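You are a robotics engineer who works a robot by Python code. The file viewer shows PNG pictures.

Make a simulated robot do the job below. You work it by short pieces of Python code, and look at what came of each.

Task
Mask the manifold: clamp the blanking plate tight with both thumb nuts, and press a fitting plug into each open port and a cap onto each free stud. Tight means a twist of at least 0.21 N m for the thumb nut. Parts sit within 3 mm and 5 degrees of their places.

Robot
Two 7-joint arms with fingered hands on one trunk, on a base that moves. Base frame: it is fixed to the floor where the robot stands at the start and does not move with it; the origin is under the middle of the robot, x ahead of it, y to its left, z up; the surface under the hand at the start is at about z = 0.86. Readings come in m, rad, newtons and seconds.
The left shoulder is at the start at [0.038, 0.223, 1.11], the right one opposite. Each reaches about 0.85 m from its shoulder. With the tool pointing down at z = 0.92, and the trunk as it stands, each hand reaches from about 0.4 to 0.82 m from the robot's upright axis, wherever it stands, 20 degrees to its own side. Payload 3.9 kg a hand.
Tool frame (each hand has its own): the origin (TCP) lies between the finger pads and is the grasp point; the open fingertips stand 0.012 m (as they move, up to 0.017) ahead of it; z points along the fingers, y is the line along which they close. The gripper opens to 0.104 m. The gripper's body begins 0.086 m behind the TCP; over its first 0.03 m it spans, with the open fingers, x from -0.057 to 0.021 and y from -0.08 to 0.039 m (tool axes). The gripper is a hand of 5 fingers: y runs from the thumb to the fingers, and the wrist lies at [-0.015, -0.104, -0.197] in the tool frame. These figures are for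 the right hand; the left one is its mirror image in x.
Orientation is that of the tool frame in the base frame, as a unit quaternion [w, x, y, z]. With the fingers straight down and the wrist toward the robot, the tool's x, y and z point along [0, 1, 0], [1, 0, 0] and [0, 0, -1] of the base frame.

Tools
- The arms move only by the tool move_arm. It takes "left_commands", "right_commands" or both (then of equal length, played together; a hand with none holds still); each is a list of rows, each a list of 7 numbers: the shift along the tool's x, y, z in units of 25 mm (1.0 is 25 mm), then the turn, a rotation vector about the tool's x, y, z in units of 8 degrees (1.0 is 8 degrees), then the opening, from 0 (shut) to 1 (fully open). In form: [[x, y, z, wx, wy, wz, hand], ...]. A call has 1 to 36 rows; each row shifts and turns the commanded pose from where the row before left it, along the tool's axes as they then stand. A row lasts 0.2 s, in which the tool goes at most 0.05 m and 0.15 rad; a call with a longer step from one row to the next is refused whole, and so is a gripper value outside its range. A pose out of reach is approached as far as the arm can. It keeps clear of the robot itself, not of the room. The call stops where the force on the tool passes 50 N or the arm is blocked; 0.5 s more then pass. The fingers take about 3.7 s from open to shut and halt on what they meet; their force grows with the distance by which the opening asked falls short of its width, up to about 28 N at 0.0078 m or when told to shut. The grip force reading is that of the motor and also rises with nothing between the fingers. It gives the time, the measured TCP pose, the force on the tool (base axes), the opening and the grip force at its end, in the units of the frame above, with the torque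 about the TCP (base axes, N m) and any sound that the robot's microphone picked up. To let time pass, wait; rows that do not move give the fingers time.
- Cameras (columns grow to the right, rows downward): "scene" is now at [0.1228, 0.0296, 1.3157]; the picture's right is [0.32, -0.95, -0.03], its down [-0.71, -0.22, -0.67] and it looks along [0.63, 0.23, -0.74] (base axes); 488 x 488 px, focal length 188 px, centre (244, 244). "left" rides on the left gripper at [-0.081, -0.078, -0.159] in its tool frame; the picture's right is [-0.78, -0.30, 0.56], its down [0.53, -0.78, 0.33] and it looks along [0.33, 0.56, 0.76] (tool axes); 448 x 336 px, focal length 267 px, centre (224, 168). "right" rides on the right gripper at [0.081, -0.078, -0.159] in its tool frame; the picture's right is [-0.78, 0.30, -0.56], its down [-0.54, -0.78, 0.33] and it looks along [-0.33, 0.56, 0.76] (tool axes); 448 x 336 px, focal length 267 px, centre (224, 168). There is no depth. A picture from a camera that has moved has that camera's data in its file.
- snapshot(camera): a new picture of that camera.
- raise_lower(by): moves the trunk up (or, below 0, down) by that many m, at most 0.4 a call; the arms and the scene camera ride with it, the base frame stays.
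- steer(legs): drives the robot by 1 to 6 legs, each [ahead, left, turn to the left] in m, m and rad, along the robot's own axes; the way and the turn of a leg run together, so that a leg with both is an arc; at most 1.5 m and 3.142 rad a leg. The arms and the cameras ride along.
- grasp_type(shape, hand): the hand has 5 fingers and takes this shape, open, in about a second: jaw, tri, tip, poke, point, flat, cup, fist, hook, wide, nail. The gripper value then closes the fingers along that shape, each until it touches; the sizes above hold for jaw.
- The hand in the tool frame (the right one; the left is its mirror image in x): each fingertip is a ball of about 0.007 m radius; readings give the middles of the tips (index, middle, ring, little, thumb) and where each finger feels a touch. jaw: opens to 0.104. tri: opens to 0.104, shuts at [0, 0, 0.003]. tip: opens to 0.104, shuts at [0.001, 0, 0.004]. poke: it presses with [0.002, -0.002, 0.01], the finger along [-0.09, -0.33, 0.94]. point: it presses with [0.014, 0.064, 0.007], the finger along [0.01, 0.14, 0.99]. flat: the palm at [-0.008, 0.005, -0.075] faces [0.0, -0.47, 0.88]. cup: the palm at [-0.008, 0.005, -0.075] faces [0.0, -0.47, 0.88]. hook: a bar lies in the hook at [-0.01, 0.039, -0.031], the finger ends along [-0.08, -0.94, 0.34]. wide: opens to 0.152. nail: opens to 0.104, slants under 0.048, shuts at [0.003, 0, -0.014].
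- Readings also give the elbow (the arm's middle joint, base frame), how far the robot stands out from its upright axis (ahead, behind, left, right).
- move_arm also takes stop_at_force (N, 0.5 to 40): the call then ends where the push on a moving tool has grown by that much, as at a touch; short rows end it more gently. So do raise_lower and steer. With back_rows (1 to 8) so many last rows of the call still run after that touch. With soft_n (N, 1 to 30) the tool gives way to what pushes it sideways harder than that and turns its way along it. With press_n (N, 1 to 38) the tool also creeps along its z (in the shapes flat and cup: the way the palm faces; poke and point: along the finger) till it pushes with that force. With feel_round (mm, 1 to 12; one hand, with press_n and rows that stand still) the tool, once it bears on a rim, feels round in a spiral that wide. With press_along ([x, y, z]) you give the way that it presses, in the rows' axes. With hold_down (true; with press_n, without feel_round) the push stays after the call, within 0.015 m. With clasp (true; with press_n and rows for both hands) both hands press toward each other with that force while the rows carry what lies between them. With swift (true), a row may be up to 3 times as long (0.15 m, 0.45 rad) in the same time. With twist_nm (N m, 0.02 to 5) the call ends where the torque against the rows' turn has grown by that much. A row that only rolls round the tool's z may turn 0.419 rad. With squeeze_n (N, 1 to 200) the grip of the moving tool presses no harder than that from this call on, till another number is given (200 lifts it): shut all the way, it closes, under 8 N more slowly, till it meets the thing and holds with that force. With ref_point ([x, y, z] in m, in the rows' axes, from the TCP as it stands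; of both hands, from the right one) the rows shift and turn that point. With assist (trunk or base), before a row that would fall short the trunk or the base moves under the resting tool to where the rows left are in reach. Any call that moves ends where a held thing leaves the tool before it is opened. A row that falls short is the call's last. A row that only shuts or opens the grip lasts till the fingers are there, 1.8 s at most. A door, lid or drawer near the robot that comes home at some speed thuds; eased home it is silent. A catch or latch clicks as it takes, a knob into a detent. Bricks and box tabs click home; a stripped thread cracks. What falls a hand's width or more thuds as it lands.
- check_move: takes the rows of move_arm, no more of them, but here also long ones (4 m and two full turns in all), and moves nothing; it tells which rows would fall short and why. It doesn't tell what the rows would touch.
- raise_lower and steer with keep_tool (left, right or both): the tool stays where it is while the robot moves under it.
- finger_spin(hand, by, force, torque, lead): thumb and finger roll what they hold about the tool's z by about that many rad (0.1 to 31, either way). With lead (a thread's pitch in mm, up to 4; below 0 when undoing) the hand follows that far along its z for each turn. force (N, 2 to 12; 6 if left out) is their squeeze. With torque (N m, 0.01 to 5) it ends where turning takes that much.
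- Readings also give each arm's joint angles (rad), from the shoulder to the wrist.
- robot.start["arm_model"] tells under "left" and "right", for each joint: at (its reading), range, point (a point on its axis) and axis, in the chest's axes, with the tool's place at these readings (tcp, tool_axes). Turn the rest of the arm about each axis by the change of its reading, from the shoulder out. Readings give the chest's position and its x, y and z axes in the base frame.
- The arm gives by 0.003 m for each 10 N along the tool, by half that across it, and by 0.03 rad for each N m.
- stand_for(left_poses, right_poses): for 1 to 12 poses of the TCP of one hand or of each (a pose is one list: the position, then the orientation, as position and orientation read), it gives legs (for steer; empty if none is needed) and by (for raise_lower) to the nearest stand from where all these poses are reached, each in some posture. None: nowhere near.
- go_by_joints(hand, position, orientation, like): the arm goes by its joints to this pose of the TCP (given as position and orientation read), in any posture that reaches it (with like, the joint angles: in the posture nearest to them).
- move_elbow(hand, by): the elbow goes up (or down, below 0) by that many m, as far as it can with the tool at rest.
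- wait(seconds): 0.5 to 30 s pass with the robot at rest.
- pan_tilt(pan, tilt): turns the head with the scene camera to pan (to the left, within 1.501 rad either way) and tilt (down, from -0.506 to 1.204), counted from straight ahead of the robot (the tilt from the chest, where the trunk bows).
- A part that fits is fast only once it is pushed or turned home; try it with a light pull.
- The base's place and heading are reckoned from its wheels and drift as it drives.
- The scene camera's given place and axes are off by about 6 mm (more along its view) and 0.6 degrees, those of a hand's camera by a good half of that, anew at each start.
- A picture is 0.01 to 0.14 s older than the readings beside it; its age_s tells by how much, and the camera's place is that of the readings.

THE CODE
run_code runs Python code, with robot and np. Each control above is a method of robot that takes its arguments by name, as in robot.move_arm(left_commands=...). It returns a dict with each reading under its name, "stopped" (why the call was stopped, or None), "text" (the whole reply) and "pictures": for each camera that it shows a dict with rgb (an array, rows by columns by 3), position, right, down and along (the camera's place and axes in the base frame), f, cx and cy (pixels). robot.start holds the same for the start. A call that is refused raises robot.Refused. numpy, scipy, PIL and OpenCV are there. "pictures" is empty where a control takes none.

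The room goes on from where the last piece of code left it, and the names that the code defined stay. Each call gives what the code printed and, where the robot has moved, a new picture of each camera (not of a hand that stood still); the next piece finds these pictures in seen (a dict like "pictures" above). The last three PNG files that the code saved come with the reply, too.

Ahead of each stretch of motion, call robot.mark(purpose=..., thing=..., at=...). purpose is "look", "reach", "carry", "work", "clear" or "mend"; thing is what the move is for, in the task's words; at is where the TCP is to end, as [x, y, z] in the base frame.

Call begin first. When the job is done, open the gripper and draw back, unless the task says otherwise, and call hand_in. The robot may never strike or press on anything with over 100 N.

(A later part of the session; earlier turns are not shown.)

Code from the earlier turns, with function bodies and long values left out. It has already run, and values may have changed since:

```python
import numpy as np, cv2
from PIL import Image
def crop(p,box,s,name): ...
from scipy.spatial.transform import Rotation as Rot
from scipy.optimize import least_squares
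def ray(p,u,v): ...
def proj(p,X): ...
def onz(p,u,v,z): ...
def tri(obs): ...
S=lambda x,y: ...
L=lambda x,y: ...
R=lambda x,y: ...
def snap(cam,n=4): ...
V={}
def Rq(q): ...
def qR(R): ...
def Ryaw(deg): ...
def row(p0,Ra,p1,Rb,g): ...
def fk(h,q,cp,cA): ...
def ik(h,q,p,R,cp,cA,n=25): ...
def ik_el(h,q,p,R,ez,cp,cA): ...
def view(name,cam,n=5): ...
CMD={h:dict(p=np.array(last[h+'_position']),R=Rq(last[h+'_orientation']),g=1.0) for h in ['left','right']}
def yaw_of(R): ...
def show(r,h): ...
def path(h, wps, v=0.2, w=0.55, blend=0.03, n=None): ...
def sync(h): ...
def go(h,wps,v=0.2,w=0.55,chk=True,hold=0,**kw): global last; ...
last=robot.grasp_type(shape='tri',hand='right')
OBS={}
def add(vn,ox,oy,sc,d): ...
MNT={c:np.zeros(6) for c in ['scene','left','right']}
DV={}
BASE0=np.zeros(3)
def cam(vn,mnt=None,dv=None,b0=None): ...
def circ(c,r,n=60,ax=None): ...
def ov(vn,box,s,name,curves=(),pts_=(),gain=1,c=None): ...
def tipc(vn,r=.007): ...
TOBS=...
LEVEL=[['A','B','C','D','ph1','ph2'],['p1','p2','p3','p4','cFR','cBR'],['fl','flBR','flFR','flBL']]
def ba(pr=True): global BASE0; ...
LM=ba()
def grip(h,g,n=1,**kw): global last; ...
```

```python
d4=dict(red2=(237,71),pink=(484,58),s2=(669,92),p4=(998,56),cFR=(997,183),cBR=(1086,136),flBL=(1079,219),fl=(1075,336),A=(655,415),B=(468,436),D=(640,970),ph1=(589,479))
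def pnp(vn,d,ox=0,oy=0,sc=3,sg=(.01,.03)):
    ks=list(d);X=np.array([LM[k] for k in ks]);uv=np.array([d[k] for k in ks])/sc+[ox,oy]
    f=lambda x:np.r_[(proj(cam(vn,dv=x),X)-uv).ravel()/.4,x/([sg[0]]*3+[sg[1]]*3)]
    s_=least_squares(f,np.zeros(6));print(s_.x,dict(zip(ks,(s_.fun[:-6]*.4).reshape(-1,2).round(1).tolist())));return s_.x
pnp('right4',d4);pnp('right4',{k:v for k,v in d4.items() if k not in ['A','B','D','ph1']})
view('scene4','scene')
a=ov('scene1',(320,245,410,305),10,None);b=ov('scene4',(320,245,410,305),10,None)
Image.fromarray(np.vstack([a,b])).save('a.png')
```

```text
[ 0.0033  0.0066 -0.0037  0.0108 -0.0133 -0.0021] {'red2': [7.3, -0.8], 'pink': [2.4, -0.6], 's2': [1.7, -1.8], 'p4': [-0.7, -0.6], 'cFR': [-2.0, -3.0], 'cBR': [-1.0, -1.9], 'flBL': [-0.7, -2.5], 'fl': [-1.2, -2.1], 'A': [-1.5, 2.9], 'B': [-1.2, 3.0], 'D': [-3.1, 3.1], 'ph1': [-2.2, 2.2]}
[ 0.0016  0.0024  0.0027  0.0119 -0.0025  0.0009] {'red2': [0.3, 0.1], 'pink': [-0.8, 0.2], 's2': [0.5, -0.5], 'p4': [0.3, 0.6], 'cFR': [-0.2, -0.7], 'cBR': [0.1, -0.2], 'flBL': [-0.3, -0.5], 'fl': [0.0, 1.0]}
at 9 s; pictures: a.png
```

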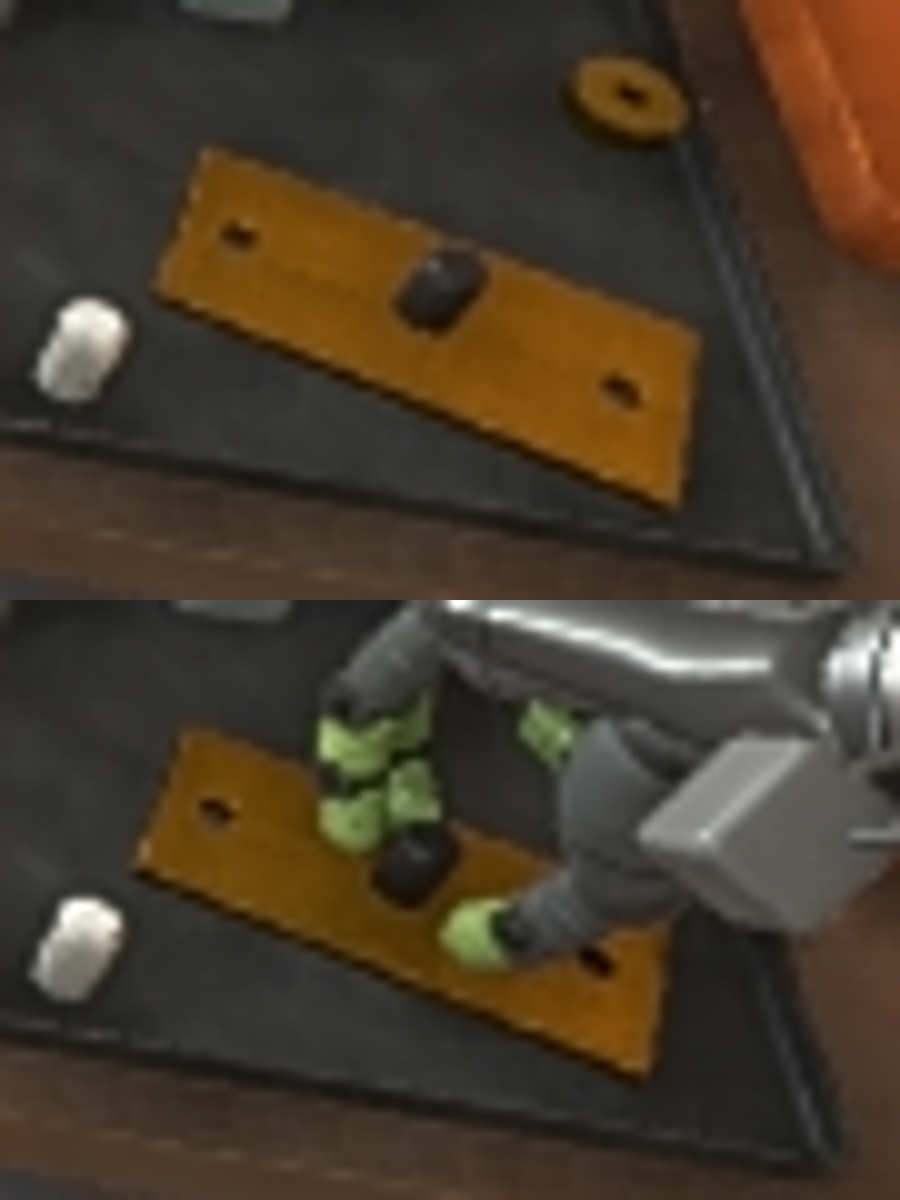

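```python
from scipy.ndimage import map_coordinates, gaussian_filter
def edges(vn,uv,nrm,rng,sig=0.5):
    im=V[vn]['f32'];ts=np.arange(-rng-1,rng+1.01,0.125)
    P=uv[:,None,:]+ts[None,:,None]*nrm[:,None,:]
    pr=np.stack([map_coordinates(gaussian_filter(im[...,k],sig),[P[...,1]-.5,P[...,0]-.5],order=3,mode='nearest') for k in range(3)],-1)
    g=np.linalg.norm(pr[:,8:]-pr[:,:-8],axis=-1);tt=ts[4:-4]
    loc=np.zeros_like(g,bool);loc[:,1:-1]=(g[:,1:-1]>=g[:,:-2])&(g[:,1:-1]>g[:,2:])
    sc=np.where(loc,np.minimum(g,60)*np.exp(-.5*(tt/(rng*.7))**2),0);i=sc.argmax(1);gg=g[np.arange(len(i)),i]*(sc.max(1)>0)
    ok=(gg>7)&(uv[:,0]>2)&(uv[:,1]>2)&(uv[:,0]<im.shape[1]-2)&(uv[:,1]<im.shape[0]-2)
    return uv+tt[i][:,None]*nrm,ok
def seg(a,b,n=20): return np.linspace(np.array(a,float),np.array(b,float),n)
def efit(model,x0,sg,rngs=(4,2.5,1.5,1.2),pr=True):
    # model(x)-> list of (view, cam, Nx3 curve, mask or None)
    x0=np.array(x0,float);x=x0.copy();sg=np.array(sg,float)
    for rng in rngs:
        E=[]
        for vn,c,X,mk in model(x):
            uv=proj(c,X);t=np.gradient(uv,axis=0);n=np.c_[t[:,1],-t[:,0]];n/=np.linalg.norm(n,axis=1)[:,None]+1e-12
            e,ok=edges(vn,uv,n,rng)
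            if mk is not None: ok&=mk
            if 'mask' in V[vn]:
                M=V[vn]['mask'];ok&=M[np.clip(uv[:,1].astype(int),0,M.shape[0]-1),np.clip(uv[:,0].astype(int),0,M.shape[1]-1)]==0
            E.append((e,n,ok,vn))
        f=lambda x:np.concatenate([(((proj(c,X)-e)*n).sum(1))[ok]/.3 for (vn,c,X,mk),(e,n,ok,_) in zip(model(x),E)])
        def ff(x):
            r=f(x);return np.r_[np.sign(r)*np.sqrt(np.log1p(r*r)),(x-x0)/sg]
        s_=least_squares(ff,x,x_scale=sg);x=s_.x
    r=f(x)*.3
    if pr: print('fit',x,'n',len(r),'med',np.median(abs(r)).round(2),'sd',np.sqrt(np.diag(np.linalg.inv(s_.jac.T@s_.jac))))
    efit.E=E;return x
def showfit(model,x,vn,box,s,name,gain=1.2,extra=()):
    M=[m for m in model(x) if m[0]==vn]
    return ov(vn,box,s,name,[m[2] for m in M]+list(extra),np.concatenate([e[ok] for e,n,ok,v in efit.E if v==vn]),gain,c=M[0][1])
def handmask(vn):
    v=V[vn];im=v['f32'];g=((im[...,1]>im[...,2]*1.25)&(im[...,1]>im[...,0]*1.03)&(im[...,0]>im[...,2]*1.1)&(im[...,1]>60)).astype(np.uint8)
    c=tcam(v['cam']);t=proj(c,v['tips']);M=cv2.dilate(g,np.ones((5,5),np.uint8))
    fx=(lambda x:x) if v['cam']=='right' else (lambda x:448-x);sgn=1 if v['cam']=='right' else -1
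    th=t[4];ix=t[0]
    poly=[(fx(448),336),(fx(335),336),(fx(325),275),(fx(290),292),(th[0]+sgn*45,th[1]+52),(th[0]+sgn*25,th[1]+40),(th[0]-sgn*6,th[1]+24),(th[0]-sgn*8,th[1]),(th[0]+sgn*10,th[1]-8),(th[0]+sgn*30,th[1]-6),(th[0]+sgn*38,th[1]-30),(fx(280),195),(fx(280),170),(ix[0]+sgn*25,ix[1]-2),(ix[0],ix[1]),(ix[0]-sgn*4,ix[1]-22),(ix[0]+sgn*22,ix[1]-55),(fx(300),116),(fx(340),118),(fx(448),185)]
    cv2.fillPoly(M,[np.array(poly,np.int32)],1);v['mask']=M
# nominal mounts in the tool frame
def mkA(r,a):
    a=np.array(a)/np.linalg.norm(a);r=np.array(r)-a*np.dot(r,a);r/=np.linalg.norm(r);return np.c_[r,np.cross(a,r),a]
NOM={'right':(np.array([.0807,-.0778,-.1591]),mkA([-.7761,.2965,-.5565],[-.334,.5553,.7617])),'left':(np.array([-.0807,-.0778,-.1591]),mkA([-.7761,-.2965,.5565],[.334,.5553,.7617]))}
def tcam(h):
    o,A=NOM[h];m=MNT[h];o=o+A@m[:3];A=A@cv2.Rodrigues(m[3:])[0]
    return dict(position=o,right=A[:,0],down=A[:,1],along=A[:,2],f=267.1,cx=224.,cy=168.)
def toolpose(vn,dv=None):
    c=cam(vn,dv=dv);t=tcam(V[vn]['cam']);Rm=np.c_[c['right'],c['down'],c['along']]@np.c_[t['right'],t['down'],t['along']].T
    return c['position']-Rm@t['position'],Rot.from_matrix(Rm)
def plate_curves(p,R,L=.1267,W=.058,hx=.0482,hr=.0045):
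    cs=np.array([[L/2,W/2,0],[L/2,-W/2,0],[-L/2,-W/2,0],[-L/2,W/2,0]])
    C=[seg(cs[i],cs[(i+1)%4],16 if i%2==0 else 32)[1:-1] for i in range(4)]+[circ([hx,0,0],hr,20),circ([-hx,0,0],hr,20)]
    return [np.array(p)+R.apply(X) for X in C]
for vn in ['right2','right3','right4']: handmask(vn)
def m3(x): return [(vn,cam(vn),X,None) for vn in ['right2','right3'] for X in plate_curves(x[:3],Rot.from_euler('z',x[3]),*x[4:])]
x3=efit(m3,[.5087,-.0325,.868,np.radians(79.6),.1267,.058,.0482,.0045],[.003]*3+[.03]+[.002]*4)
def m4(x): return [('right4',cam('right4'),X,None) for X in plate_curves(x[:3],Rot.from_euler('z',x[3]),*x3[4:])]
x4=efit(m4,x3[:4]+[.005,.004,0,0],[.005]*3+[.03]);showfit(m4,x4,'right4',(130,120,290,336),5,'a.png')
tp,tR=toolpose('right4');print(tp,tR.inv().apply(x4[:3]-tp))
```

```text
fit [ 0.5081 -0.0323  0.8695  1.3911  0.1268  0.0585  0.048   0.0042] n 231 med 0.08 sd [0.0001 0.0001 0.0002 0.0008 0.0002 0.0001 0.0001 0.    ]
fit [ 0.5129 -0.0271  0.8691  1.3909] n 80 med 0.15 sd [0.0001 0.0001 0.0001 0.0011]
[ 0.5094 -0.0307  0.8835] [0.001  0.0049 0.0144]
at 9 s; pictures: a.png
```

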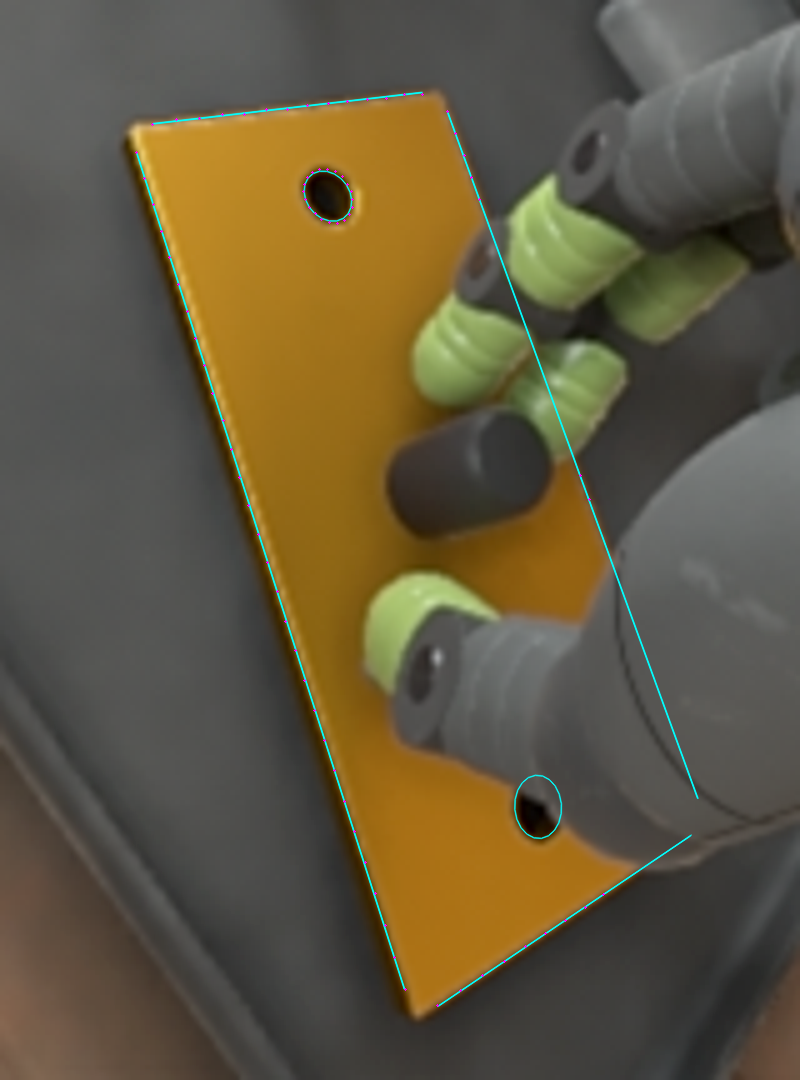

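```python
CMD['right']['p']=np.array([0.5094,-0.0310,0.8835]);CMD['right']['R']=tR
robot.mark(purpose="reach",thing="blanking plate",at=[0.5125,-0.0277,0.8855])
go('right',[([0.5125,-0.0277,0.8855],Ryaw(35),0.27)],v=0.05)
grip('right',0.0)
view('right5','right');handmask('right5')
def mpl(vn):
    return lambda x:[(vn,tcam('right'),X,None) for X in plate_curves(x[:3],Rot.from_rotvec([x[4],x[5],0])*Rot.from_euler('z',x[3]),*x3[4:])]
xp=efit(mpl('right5'),[0,0,.0164,np.radians(45),0,0],[.003]*3+[.05]*3);showfit(mpl('right5'),xp,'right5',(130,120,290,336),5,'a.png');
```

```text
right t 9.4 stop None p [0.5133, -0.029, 0.8862] cmd [ 0.5125 -0.0277  0.8855] yaw 34.6 z [ 0.003  0.001 -1.   ] 
  F [0.8, 0.1, -0.6] T [0.0, 0.04, -0.01] w 0.0268 ff 0.0 q [1.297, 0.977, -1.206, 2.035, -2.028, 1.127, -2.642] el [0.268, -0.3504, 1.0466] 
  tips [[0.0078, 0.0213, 0.0034], [-0.0085, 0.0211, 0.0037], [-0.0258, -0.0065, -0.0556], [-0.0368, -0.0076, -0.0615], [0.0007, -0.0223, 0.0032]]
  * right joints allow a turn about the tool's z of [5.76, -0.175]
right t 11.2 stop None p [0.5133, -0.029, 0.8866] cmd [ 0.5125 -0.0277  0.8855] yaw 34.6 z [ 0.004  0.003 -1.   ] 
  F [-0.2, 0.0, 0.7] T [0.05, -0.02, 0.01] w 0.0041 ff 20.3 q [1.297, 0.977, -1.206, 2.035, -2.028, 1.127, -2.642] el [0.268, -0.3504, 1.0466] 
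  tips [[0.0113, 0.0078, 0.0034], [-0.0092, 0.0089, 0.0022], [-0.0252, -0.0077, -0.061], [-0.0355, -0.0078, -0.0657], [0.0004, -0.0113, 0.0034]]
  * left_mean force [-0.07, 0.04, -0.01]
  * right_mean force [0.2, -0.03, 0.12]
  * right_touch [[0.0078, 0.0056, 0.0034], [-0.0061, 0.0067, 0.0063], None, None, [0.0011, -0.0069, 0.0028]]
  * right joints allow a turn about the tool's z of [5.76, -0.175]
fit [0.0013 0.0016 0.0165 0.7626 0.0184 0.0073] n 104 med 0.06 sd [0.0001 0.0001 0.0001 0.0023 0.0032 0.0039]
at 11 s; pictures: scene, right, a.png
```

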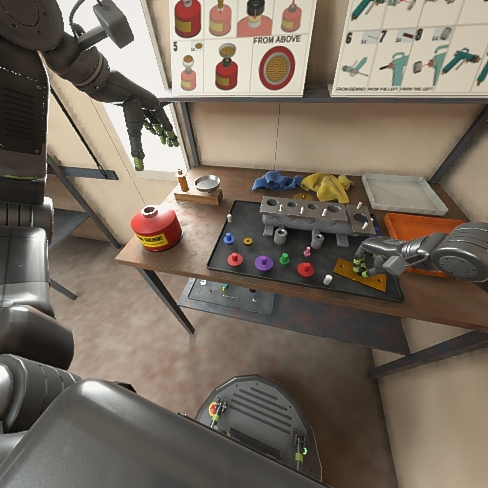

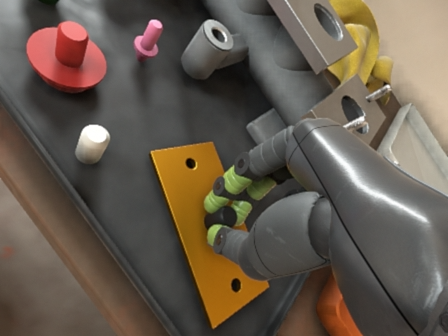

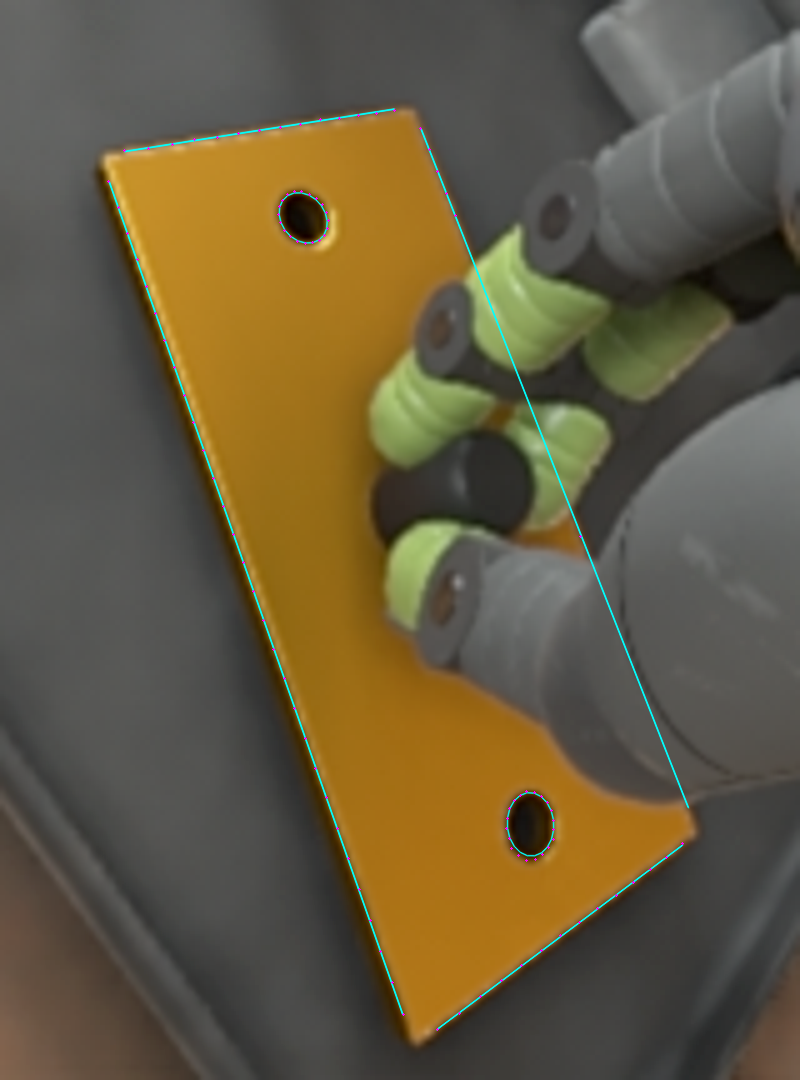

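```python
robot.mark(purpose="carry",thing="blanking plate",at=[0.674,-0.007,0.953])
go('right',[([0.514,-0.028,0.915],Ryaw(30),0),([0.535,-0.025,0.997],Ryaw(5),0),([0.6735,-0.007,0.992],Ryaw(-37.6),0)],v=0.15)
view('right6','right');handmask('right6')
xp=efit(mpl('right6'),xp,[.003]*3+[.05]*3);showfit(mpl('right6'),xp,'right6',(0,0,448,336),3,'a.png');print(toolpose('right6')[0])
```

```text
right t 14.2 stop stopped in row 12 (right hand): the held thing left the tool; the commanded pose is now the measured one p [0.6423, -0.0133, 0.993] cmd [ 0.6735 -0.007   0.992 ] yaw -28.0 z [ 0.001 -0.002 -1.   ] 
  F [-0.1, 1.1, 0.0] T [0.0, -0.02, -0.01] w 0.0002 ff 7.6 q [1.63, 0.475, -1.257, 1.477, -2.293, 1.777, -1.784] el [0.3749, -0.2166, 1.105] 
  tips [[0.0114, -0.002, 0.0024], [-0.0105, -0.0059, -0.0033], [-0.0246, -0.0044, -0.0658], [-0.0371, -0.0055, -0.0711], [0.0007, 0.0075, -0.0046]]
  * right joints allow a turn about the tool's z of [1.396, -1.047]
  * stopped in row 12 (right hand) the held thing left the tool; the commanded pose is now the measured one
fit [ 0.0003  0.0014  0.0151  0.7815 -0.0597  0.0045] n 32 med 0.37 sd [0.0002 0.0004 0.0004 0.015  0.0156 0.0159]
[ 0.6427 -0.012   0.9928]
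at 14 s; pictures: scene, right, a.png
```

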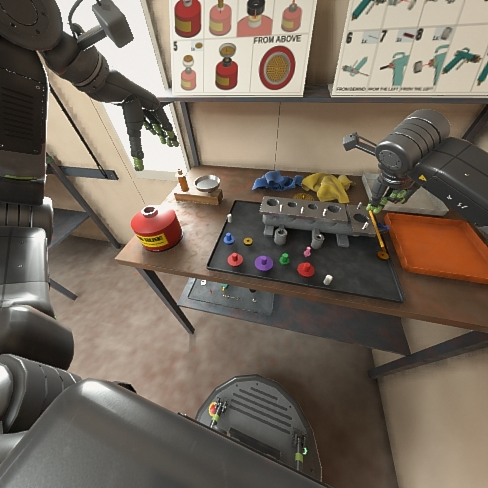

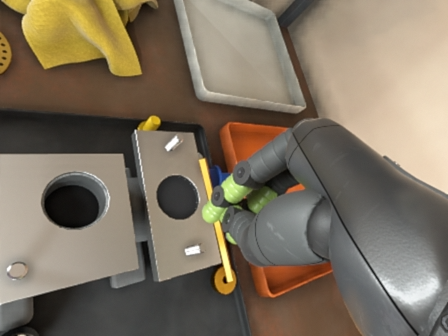

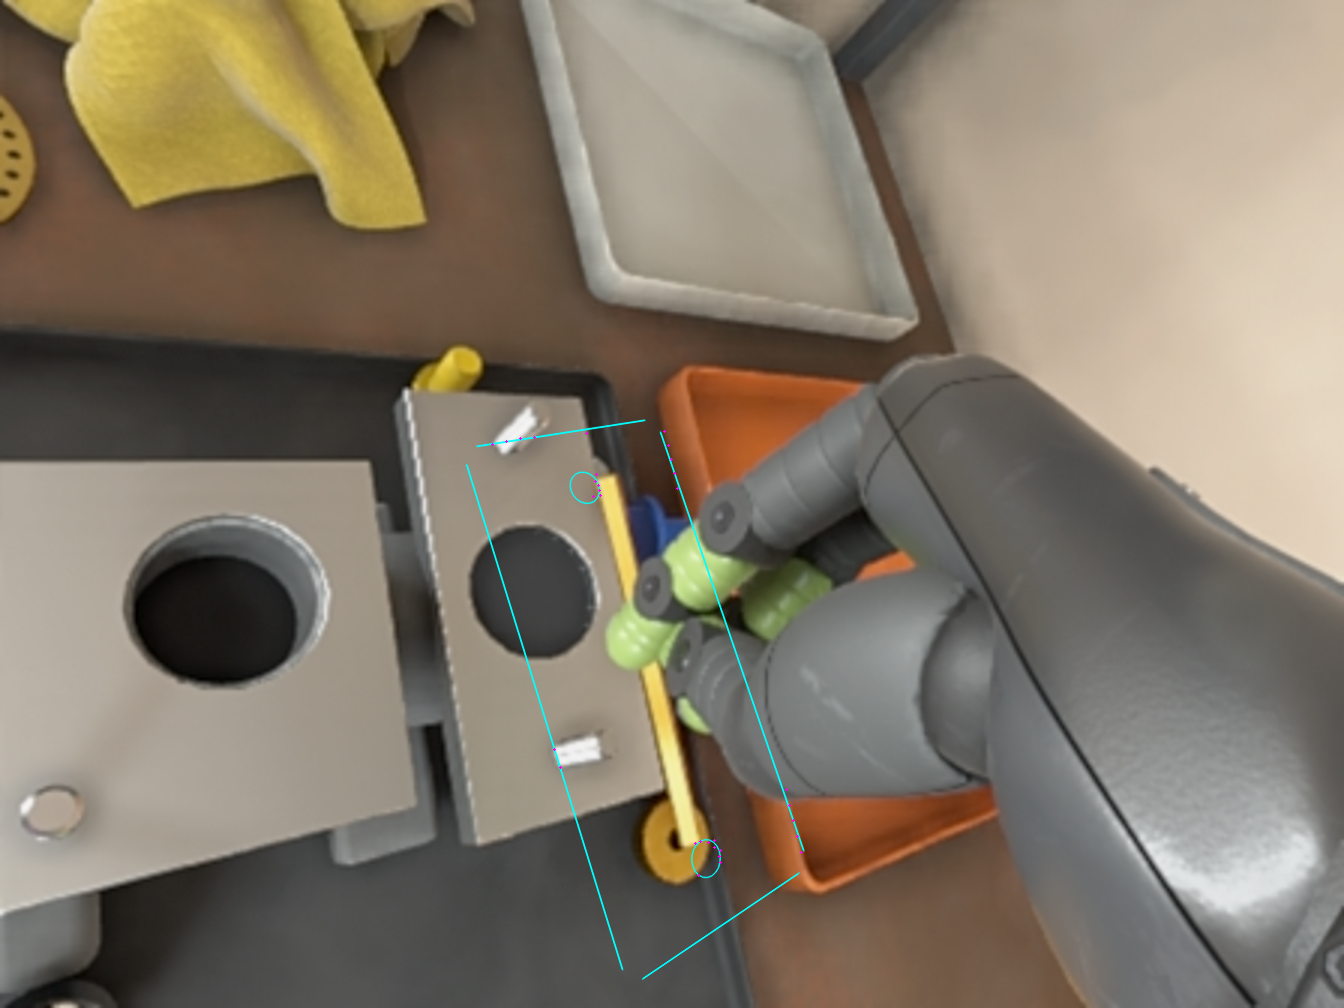

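```python
print(last['text'])
view('scene6','scene');view('right6b','right')
a=ov('scene1',(335,185,415,265),10,None,gain=1.3);b=ov('scene6',(335,185,415,265),10,None,gain=1.3)
Image.fromarray(np.hstack([a,b])).save('a.png')
ov('right6b',(170,130,290,310),6,'b.png',gain=1.4);
```

```text
time_s: 14.2
left_position: [0.4499, 0.47, 1.1621]
left_orientation: [0.0, 0.69, 0.724, -0.002]
left_force: [0.6, 0.0, -0.8]
left_ft_torque: [0.03, -0.01, 0.02]
left_gripper_width: 0.1036
left_finger_force: 0.0
left_shape: jaw
left_fingertips: [[-0.0052, 0.0586, 0.003], [0.0105, 0.0588, 0.0032], [0.0276, 0.0602, 0.0001], [0.0431, 0.0562, -0.0188], [0.0004, -0.0592, 0.0017]]
left_joint angles: [1.63, 0.993, -0.599, 1.862, 1.312, -2.012, 0.635]
left_elbow: [0.2225, 0.6236, 1.1206]
right_position: [0.6423, -0.0133, 0.993]
right_orientation: [0.001, 0.857, 0.515, 0.0]
right_force: [-0.1, 1.1, 0.0]
right_ft_torque: [0.0, -0.02, -0.01]
right_gripper_width: 0.0002
right_finger_force: 7.6
right_shape: tri
right_fingertips: [[0.0114, -0.002, 0.0024], [-0.0105, -0.0059, -0.0033], [-0.0246, -0.0044, -0.0658], [-0.0371, -0.0055, -0.0711], [0.0007, 0.0075, -0.0046]]
right_joint angles: [1.63, 0.475, -1.257, 1.477, -2.293, 1.777, -1.784]
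right_elbow: [0.3749, -0.2166, 1.105]
right joints allow a turn about the tool's z of: [1.396, -1.047]
trunk travel left (down, up): [-0.229, 0.162]
robot x, y, heading: [0.0202, 0.1218, 0.049]
stands out: [0.656, 0.403, 0.572, 0.431]
chest position: [0.0211, 0.1229, 1.113]
chest axes: [[0.9941, 0.0474, -0.0971], [-0.0477, 0.9989, -0.0008], [0.097, 0.0055, 0.9953]]
head pan, tilt: [0.326, 0.744]
stopped in row 12 (right hand): the held thing left the tool; the commanded pose is now the measured one
at 14 s; pictures: a.png, b.png
```

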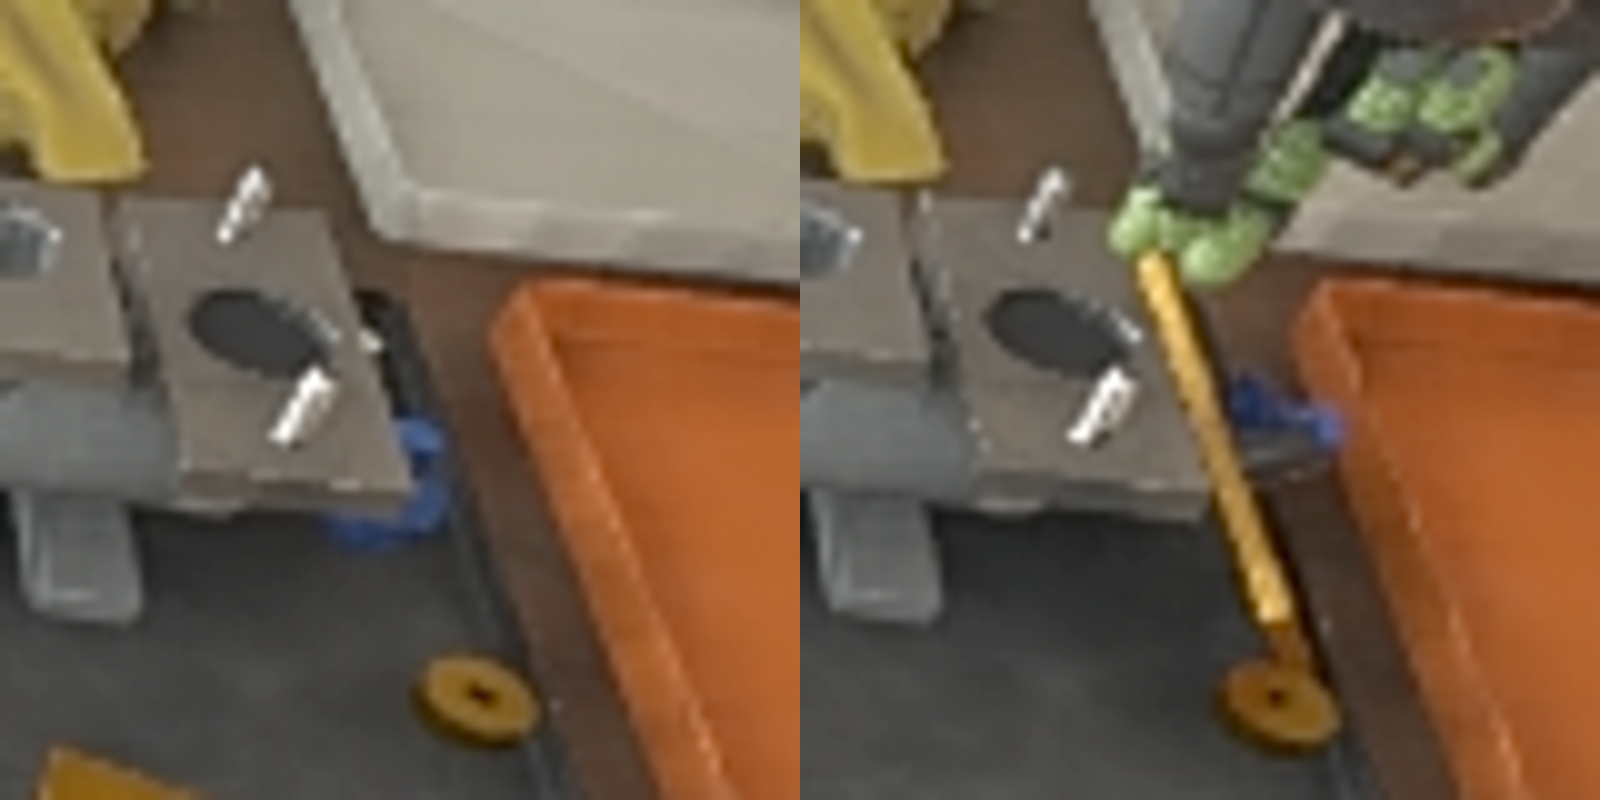

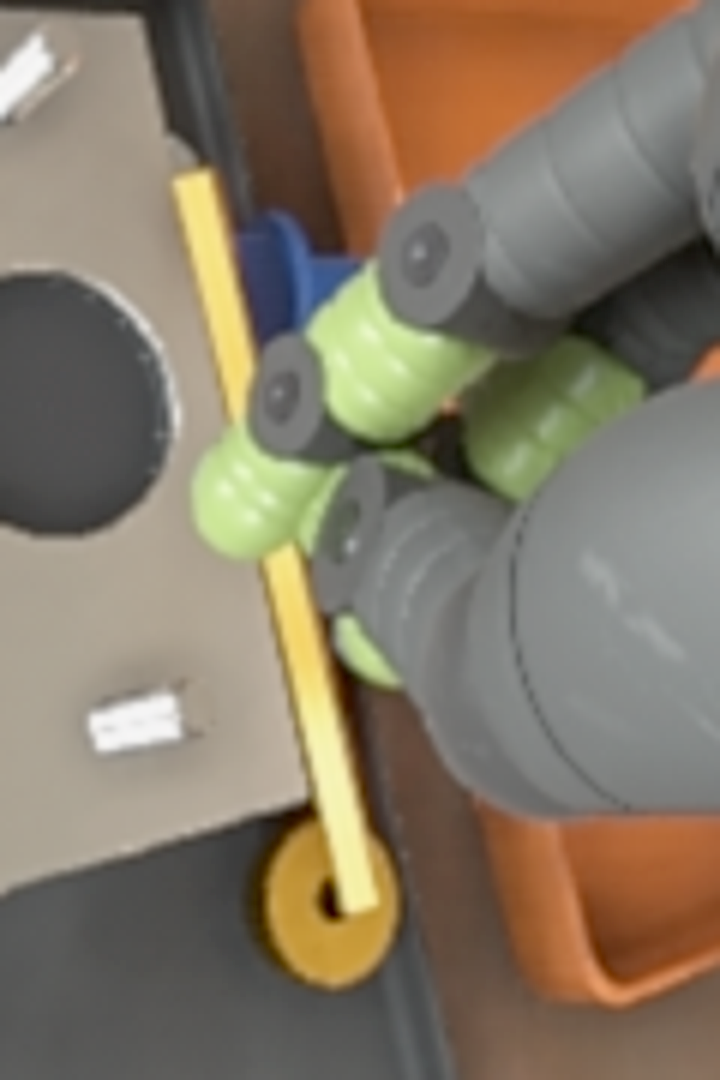

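```python
add('right6',0,0,3,dict(p4=(227,601),fl=(535,592),cFR=(417,806),cBR=(370,461),flBL=(407,391),flBR=(582,398),flFL=(476,843),nut2=(677,840)))
add('right4',0,0,3,{k:v for k,v in d4.items() if k not in ['A','B','D','ph1']})
add('scene6',335-80,185,10,dict(fl=(1065,331),flBL=(918,198),flFL=(985,462),nut2=(1280,695)))
add('scene1',335,185,10,dict(fl=(268,333),flBL=(120,200),flFL=(187,463),flFR=(410,488),flBR=(325,212),nut2=(482,695)))
add('scene1',320,245,10,dict(A=(208,146),B=(152,284),C=(702,328),D=(682,506),ph1=(239,236),ph2=(622,389)))
LEVEL[2].append('flFL')
TOBS.append(('right5',np.array([0.0005,0.0015,0.0165]),proj(tcam('right'),np.array([0.0013,0.0016,0.0165])),1.0))
import inspect
def ba(pr=True):
    global BASE0
    vs=sorted({v for v,k in OBS});ks=sorted({k for v,k in OBS if sum(kk==k for _,kk in OBS)>1})
    X0=np.array([tri([(cam(v),*OBS[(v,k)]) for v in vs if (v,k) in OBS])[0] for k in ks])
    cs=list(MNT)
    def un(x): return dict(zip(cs,x[:18].reshape(3,6))),x[18:21],dict(zip(vs,x[21:21+6*len(vs)].reshape(-1,6))),dict(zip(ks,x[21+6*len(vs):].reshape(-1,3)))
    def f(x):
        m,b,dv,X=un(x);res=[];MNT.update(m)
        for v in vs:
            c=cam(v,None,dv[v],b);kk=[k for k in ks if (v,k) in OBS]
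            if kk: res+=list(((proj(c,np.array([X[k] for k in kk]))-[OBS[(v,k)] for k in kk])/0.35).ravel())
            res+=list(dv[v]/([.0007]*3+[.0015]*3))
        for v,pt,uv,sg in TOBS: res+=list((proj(tcam(V[v]['cam']),pt)-uv)/sg)
        for g in LEVEL:
            z=np.array([X[k][2] for k in g]);res+=list((z-z.mean())/.0005)
        for c in cs: res+=list(m[c]/([.005]*3+[.008]*3 if c=='scene' else [.003]*3+[.005]*3))
        res+=list(b/[.005,.005,.01]);return np.array(res)
    s_=least_squares(f,np.r_[np.concatenate([MNT[c] for c in cs]),np.zeros(3+6*len(vs)),X0.ravel()],loss='soft_l1',x_scale=.001,max_nfev=25)
    m,BASE0,dv,X=un(s_.x);MNT.update(m);DV.update(dv)
    sd=np.sqrt(np.diag(np.linalg.inv(s_.jac.T@s_.jac)));ms,bs,_,Xs=un(sd)
    print('rms',np.sqrt(np.mean(s_.fun**2)),'base',BASE0)
    for c in cs: print(c,m[c],ms[c])
    if pr:
        for k in ks: print(k,X[k],Xs[k])
        for v in vs: print(v,dv[v])
    return X
LM=ba()
c6=cam('right6');s6=cam('scene6')
print(tri([(c6,170+360/6,130+908/6),(s6,335+47.5,185+62.2)]));print(tri([(c6,170+193/6,130+175/6),(s6,335+35.3,185+25.3)]))
print('blue flange top',tri([(c6,170+275/6,130+210/6),(s6,335+44.8,185+37.3)]))
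print(c6['position'],s6['position'])
```

```text
rms 0.8674804928699529 base [-0.0002  0.0017 -0.0002]
scene [ 0.0029  0.0064 -0.0049  0.0053 -0.0028  0.0025] [0.0028 0.0031 0.0025 0.0048 0.0042 0.0036]
left [ 0.0008  0.0003  0.0005  0.0015  0.0015 -0.001 ] [0.0022 0.0021 0.002  0.0041 0.0042 0.0036]
right [-0.0026 -0.0006  0.0034  0.004  -0.0022  0.0045] [0.0008 0.0009 0.0017 0.003  0.0029 0.0033]
A [0.5486 0.0242 0.8689] [0.001  0.0008 0.0017]
B [0.4917 0.0349 0.8686] [0.001  0.0008 0.0017]
C [ 0.5257 -0.1     0.8689] [0.001  0.0009 0.0018]
D [ 0.4688 -0.0897  0.8687] [0.001  0.0009 0.0017]
blue1 [0.5057 0.3637 0.9015] [0.0022 0.0019 0.0034]
cBL [0.6625 0.2989 0.9553] [0.0032 0.0015 0.0033]
cBR [0.6993 0.0484 0.9566] [0.0011 0.0009 0.0015]
cFL [0.5823 0.2861 0.952 ] [0.0023 0.0014 0.003 ]
cFR [0.6171 0.0366 0.9568] [0.0009 0.0008 0.0015]
cap1 [0.6013 0.4036 0.8938] [0.0032 0.0024 0.0041]
fl [ 0.6748 -0.0071  0.9327] [0.001  0.0009 0.0016]
flBL [0.7351 0.032  0.9315] [0.0012 0.001  0.0016]
flBR [ 0.7442 -0.0276  0.9323] [0.0012 0.0011 0.0017]
flFL [0.6068 0.0134 0.9317] [0.001  0.0008 0.0016]
flFR [ 0.6154 -0.0458  0.9321] [0.001  0.0009 0.0017]
grn [0.4833 0.1773 0.9009] [0.0013 0.001  0.0016]
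knob [ 0.5085 -0.0319  0.89  ] [0.001  0.0008 0.0019]
nut1 [0.5216 0.304  0.876 ] [0.0021 0.0015 0.0032]
nut2 [ 0.598  -0.0845  0.8796] [0.0011 0.0009 0.002 ]
p1 [0.6352 0.2602 0.957 ] [0.0018 0.0013 0.0016]
p2 [0.645  0.1992 0.9568] [0.0014 0.0011 0.0016]
p3 [0.6536 0.1376 0.9572] [0.0013 0.001  0.0016]
p4 [0.6625 0.0762 0.9573] [0.0011 0.0009 0.0015]
ph1 [0.5174 0.0148 0.8686] [0.001  0.0008 0.0017]
ph2 [ 0.4998 -0.0798  0.8687] [0.001  0.0008 0.0017]
pink [0.5311 0.1202 0.9008] [0.0011 0.0009 0.0015]
pur [0.4539 0.2305 0.9008] [0.0016 0.0013 0.0029]
red1 [0.4378 0.3135 0.9001] [0.0018 0.0016 0.003 ]
red2 [0.471  0.1142 0.9011] [0.0012 0.001  0.0016]
s1 [0.555  0.208  0.9154] [0.0014 0.0011 0.0019]
s2 [0.5722 0.0993 0.9147] [0.0011 0.0008 0.0015]
left0 [ 0.      0.      0.      0.0001  0.0001 -0.0001]
right0 [-0.0002 -0.0004 -0.0001  0.0002 -0.0001  0.0001]
right1 [ 0.0001  0.0002 -0.0001 -0.0004 -0.     -0.0006]
right2 [ 0.0002  0.     -0.0001  0.0001  0.0002  0.001 ]
right3 [-0.0005 -0.0001 -0.0008 -0.0001 -0.0008  0.0008]
right4 [ 0.0007 -0.0002  0.0011  0.0009  0.0003 -0.0004]
right6 [ 0.0001  0.0003  0.0005  0.      0.0004 -0.0005]
scene0 [ 0.0003 -0.     -0.0005  0.0003  0.0014  0.0001]
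scene1 [-0.0001  0.      0.0002 -0.0001 -0.0006  0.    ]
scene6 [-0.0002  0.      0.0001 -0.0001 -0.0006  0.    ]
(array([ 0.597 , -0.071 ,  0.9064]), [array([-0.1,  0. ]), array([ 0.1, -0. ])])
(array([ 0.712 , -0.0305,  0.9408]), [array([ 0.7, -0.1]), array([-0.3,  0.1])])
blue flange top (array([ 0.7306, -0.0802,  0.8905]), [array([ 0.6, -0.1]), array([-0.3,  0.1])])
[0.6138 0.0957 1.1476] [0.1361 0.1506 1.3149]
at 14 s; pictures: none, as the robot has not moved
```

```python
cp=np.array([.0206,.1222,1.113]);cA=last['chest axes']
print('orange BL',tri([(c6,690/3,368/3),(s6,335+52.5,185+28.3),(cam('right0'),752/4,50+425/4)]))
print('orange FL',onz(cam('right0'),598/4,50+875/4,.888))
a=np.array([.597,-.071,.9064]);b=np.array([.712,-.0305,.9408]);u=(b-a)/np.linalg.norm(b-a)
n=np.cross(u,c6['position']-a);n/=np.linalg.norm(n);w=np.cross(u,n);print(u,n,w)
pc=(a+b)/2+.029*w+.002*n;kn=pc+.0125*n;print(pc,kn)
def Rzy(z,y):
    z=np.array(z,float);z/=np.linalg.norm(z);y=np.array(y,float)-z*np.dot(y,z);y/=np.linalg.norm(y);return Rot.from_matrix(np.c_[np.cross(y,z),y,z])
q0=last['right_joint angles']
Rpl=Rot.from_matrix(np.c_[u,np.cross(n,u),n]);Rfl=Rot.from_euler('z',8.4,degrees=True)
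for al in [10,19,30]:
  for lean in [15,25]:
    y=np.cos(np.radians(al))*u+np.sin(np.radians(al))*w
    Rg=Rzy(-n,y)*Rot.from_euler('y',-lean,degrees=True)
    q,e,er=ik('right',q0,kn,Rg,cp,cA);print(al,lean,'pick',Rg.apply([0,0,1]),q.round(2),e.round(3))
    Rp=Rfl*Rpl.inv()*Rg
    q,e,er=ik('right',q,[.675,-.007,.96],Rp,cp,cA);print('      place',Rp.apply([0,0,1]),q.round(2),e.round(3))
cur=plate_curves(pc,Rpl)+[circ(pc,.008,ax=n),circ(pc+.022*n,.008,ax=n)]
Image.fromarray(np.hstack([ov('scene6',(345,185,405,275),10,None,cur,gain=1.3),ov('right6',(170,130,290,310),5,None,cur,gain=1.3)])).save('a.png')
```

```text
orange BL (array([ 0.7985, -0.1125,  0.8859]), [array([-0.6,  1. ]), array([ 0.2, -0.1]), array([ 0.3, -0.5])])
orange FL [ 0.5684 -0.1369  0.888 ]
[0.9078 0.3197 0.2715] [ 0.1219 -0.8205  0.5585] [ 0.4013 -0.4739 -0.7838]
[ 0.6664 -0.0661  0.902 ] [ 0.6679 -0.0764  0.909 ]
10 15 pick [-0.0563  0.6574 -0.7514] [ 1.12  0.8  -0.85  1.23 -1.38  0.89 -3.06] [ 0.291 -0.315  0.997]
      place [-0.0072 -0.2587 -0.9659] [ 1.63  0.41 -1.37  1.33 -2.31  1.54 -2.3 ] [ 0.382 -0.199  1.103]
10 25 pick [-0.0101  0.523  -0.8523] [ 1.2   0.84 -0.96  1.33 -1.56  0.87 -2.92] [ 0.292 -0.322  1.015]
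      place [-0.0118 -0.4225 -0.9063] [ 1.66  0.33 -1.44  1.27 -2.38  1.62 -2.35] [ 0.389 -0.173  1.11 ]
19 15 pick [-0.096   0.6497 -0.7541] [ 1.16  0.79 -0.87  1.24 -1.49  0.96 -2.83] [ 0.296 -0.312  1.004]
      place [-0.0476 -0.2544 -0.9659] [ 1.64  0.36 -1.38  1.26 -2.33  1.63 -2.18] [ 0.387 -0.181  1.106]
19 25 pick [-0.075   0.5103 -0.8567] [ 1.24  0.8  -0.97  1.31 -1.66  0.98 -2.73] [ 0.302 -0.313  1.021]
      place [-0.0777 -0.4154 -0.9063] [ 1.67  0.27 -1.45  1.17 -2.38  1.7  -2.25] [ 0.393 -0.152  1.113]
30 15 pick [-0.1453  0.645  -0.7503] [ 1.21  0.77 -0.89  1.23 -1.6   1.07 -2.6 ] [ 0.306 -0.305  1.012]
      place [-0.0953 -0.2406 -0.9659] [ 1.66  0.29 -1.4   1.16 -2.35  1.72 -2.05] [ 0.392 -0.159  1.11 ]
30 25 pick [-0.1554  0.5027 -0.8504] [ 1.29  0.75 -0.97  1.25 -1.73  1.13 -2.56] [ 0.317 -0.299  1.027]
      place [-0.1556 -0.3929 -0.9063] [ 1.68  0.18 -1.47  1.01 -2.37  1.78 -2.15] [ 0.396 -0.123  1.117]
at 14 s; pictures: a.png
```

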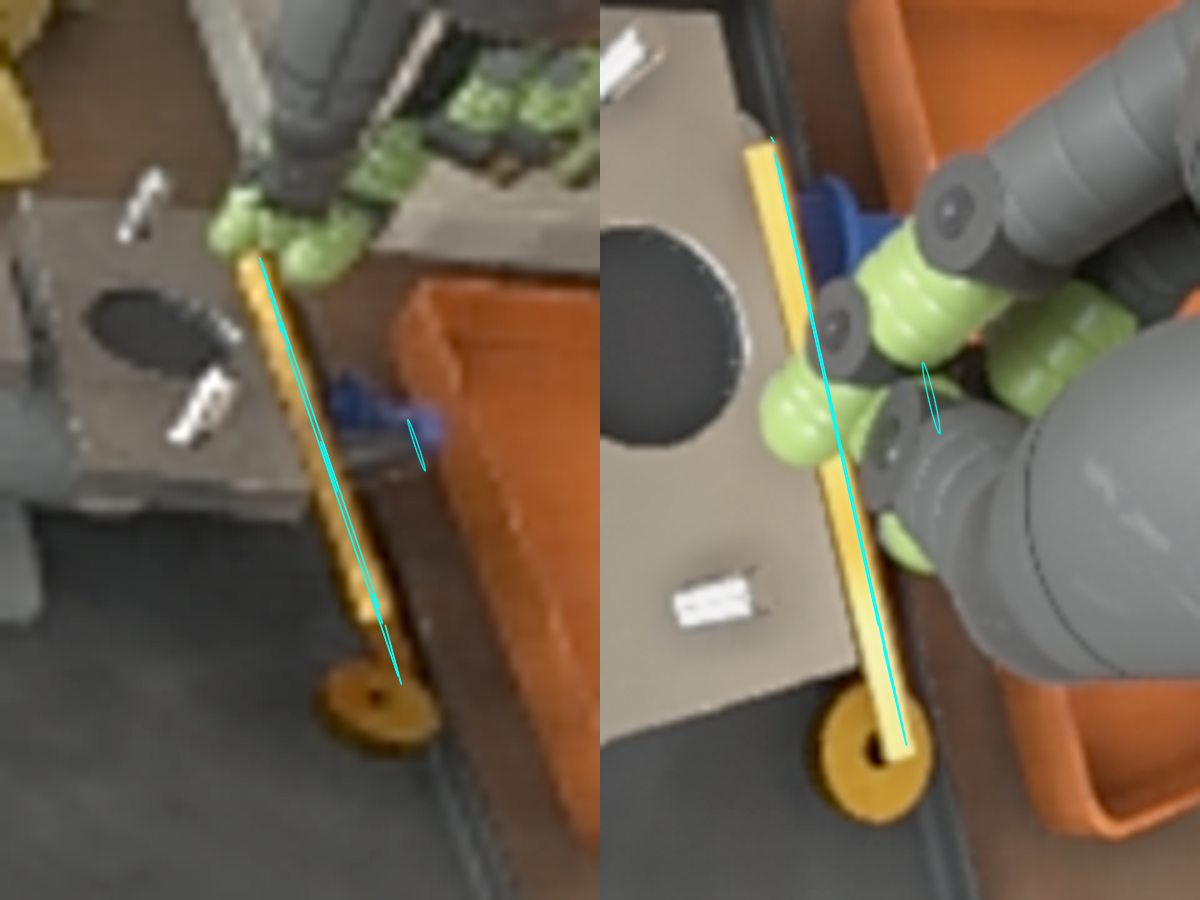

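```python
y=np.cos(np.radians(30))*u+np.sin(np.radians(30))*w
Rg=Rzy(-n,y)*Rot.from_euler('y',-15,degrees=True)
pre=kn-0.05*Rg.apply([0,0,1])
robot.mark(purpose="mend",thing="blanking plate",at=list(kn))
CMD['right']['p'],CMD['right']['R']=toolpose('right6')
last=robot.grasp_type(shape='tip',hand='right');CMD['right']['g']=1.0;show(last,'right')
go('right',[([0.665,-0.085,0.985],Rot.from_rotvec((Rg*CMD['right']['R'].inv()).as_rotvec()*.65)*CMD['right']['R'],0.6),(pre,Rg,0.36)],v=0.12)
view('right7','right');handmask('right7')
ov('right7',(0,0,448,336),3,'a.png',cur+tipc('right7'));
```

```text
right t 15.1 stop None p [0.6425, -0.0128, 0.9931] cmd [ 0.6426 -0.0125  0.9924] yaw -28.0 z [-0.001  0.002 -1.   ] 
  F [0.3, -1.0, 0.4] T [0.01, 0.0, -0.03] w 0.0918 ff 0.1 q [1.63, 0.475, -1.257, 1.477, -2.292, 1.775, -1.785] el [0.3749, -0.2166, 1.105] 
  tips [[0.0042, 0.0525, 0.0046], [-0.0106, -0.0039, -0.0453], [-0.0243, -0.0063, -0.0573], [-0.037, -0.0078, -0.0651], [-0.0016, -0.055, 0.0017]]
right t 18.2 stop None p [0.674, -0.1112, 0.946] cmd [ 0.6752 -0.1086  0.9465] yaw 2.2 z [-0.146  0.649 -0.746] 
  F [-0.1, -0.4, 0.0] T [-0.02, -0.01, 0.03] w 0.0345 ff 0.1 q [1.278, 0.792, -0.853, 1.161, -1.555, 1.162, -2.658] el [0.3067, -0.3126, 1.027] 
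  tips [[0.0009, 0.0185, 0.0031], [-0.0091, -0.0043, -0.048], [-0.0251, -0.0068, -0.0559], [-0.0359, -0.0076, -0.0623], [0.0008, -0.0218, 0.0021]]
  * right joints allow a turn about the tool's z of [1.571, -0.175]
at 18 s; pictures: scene, right, a.png
```

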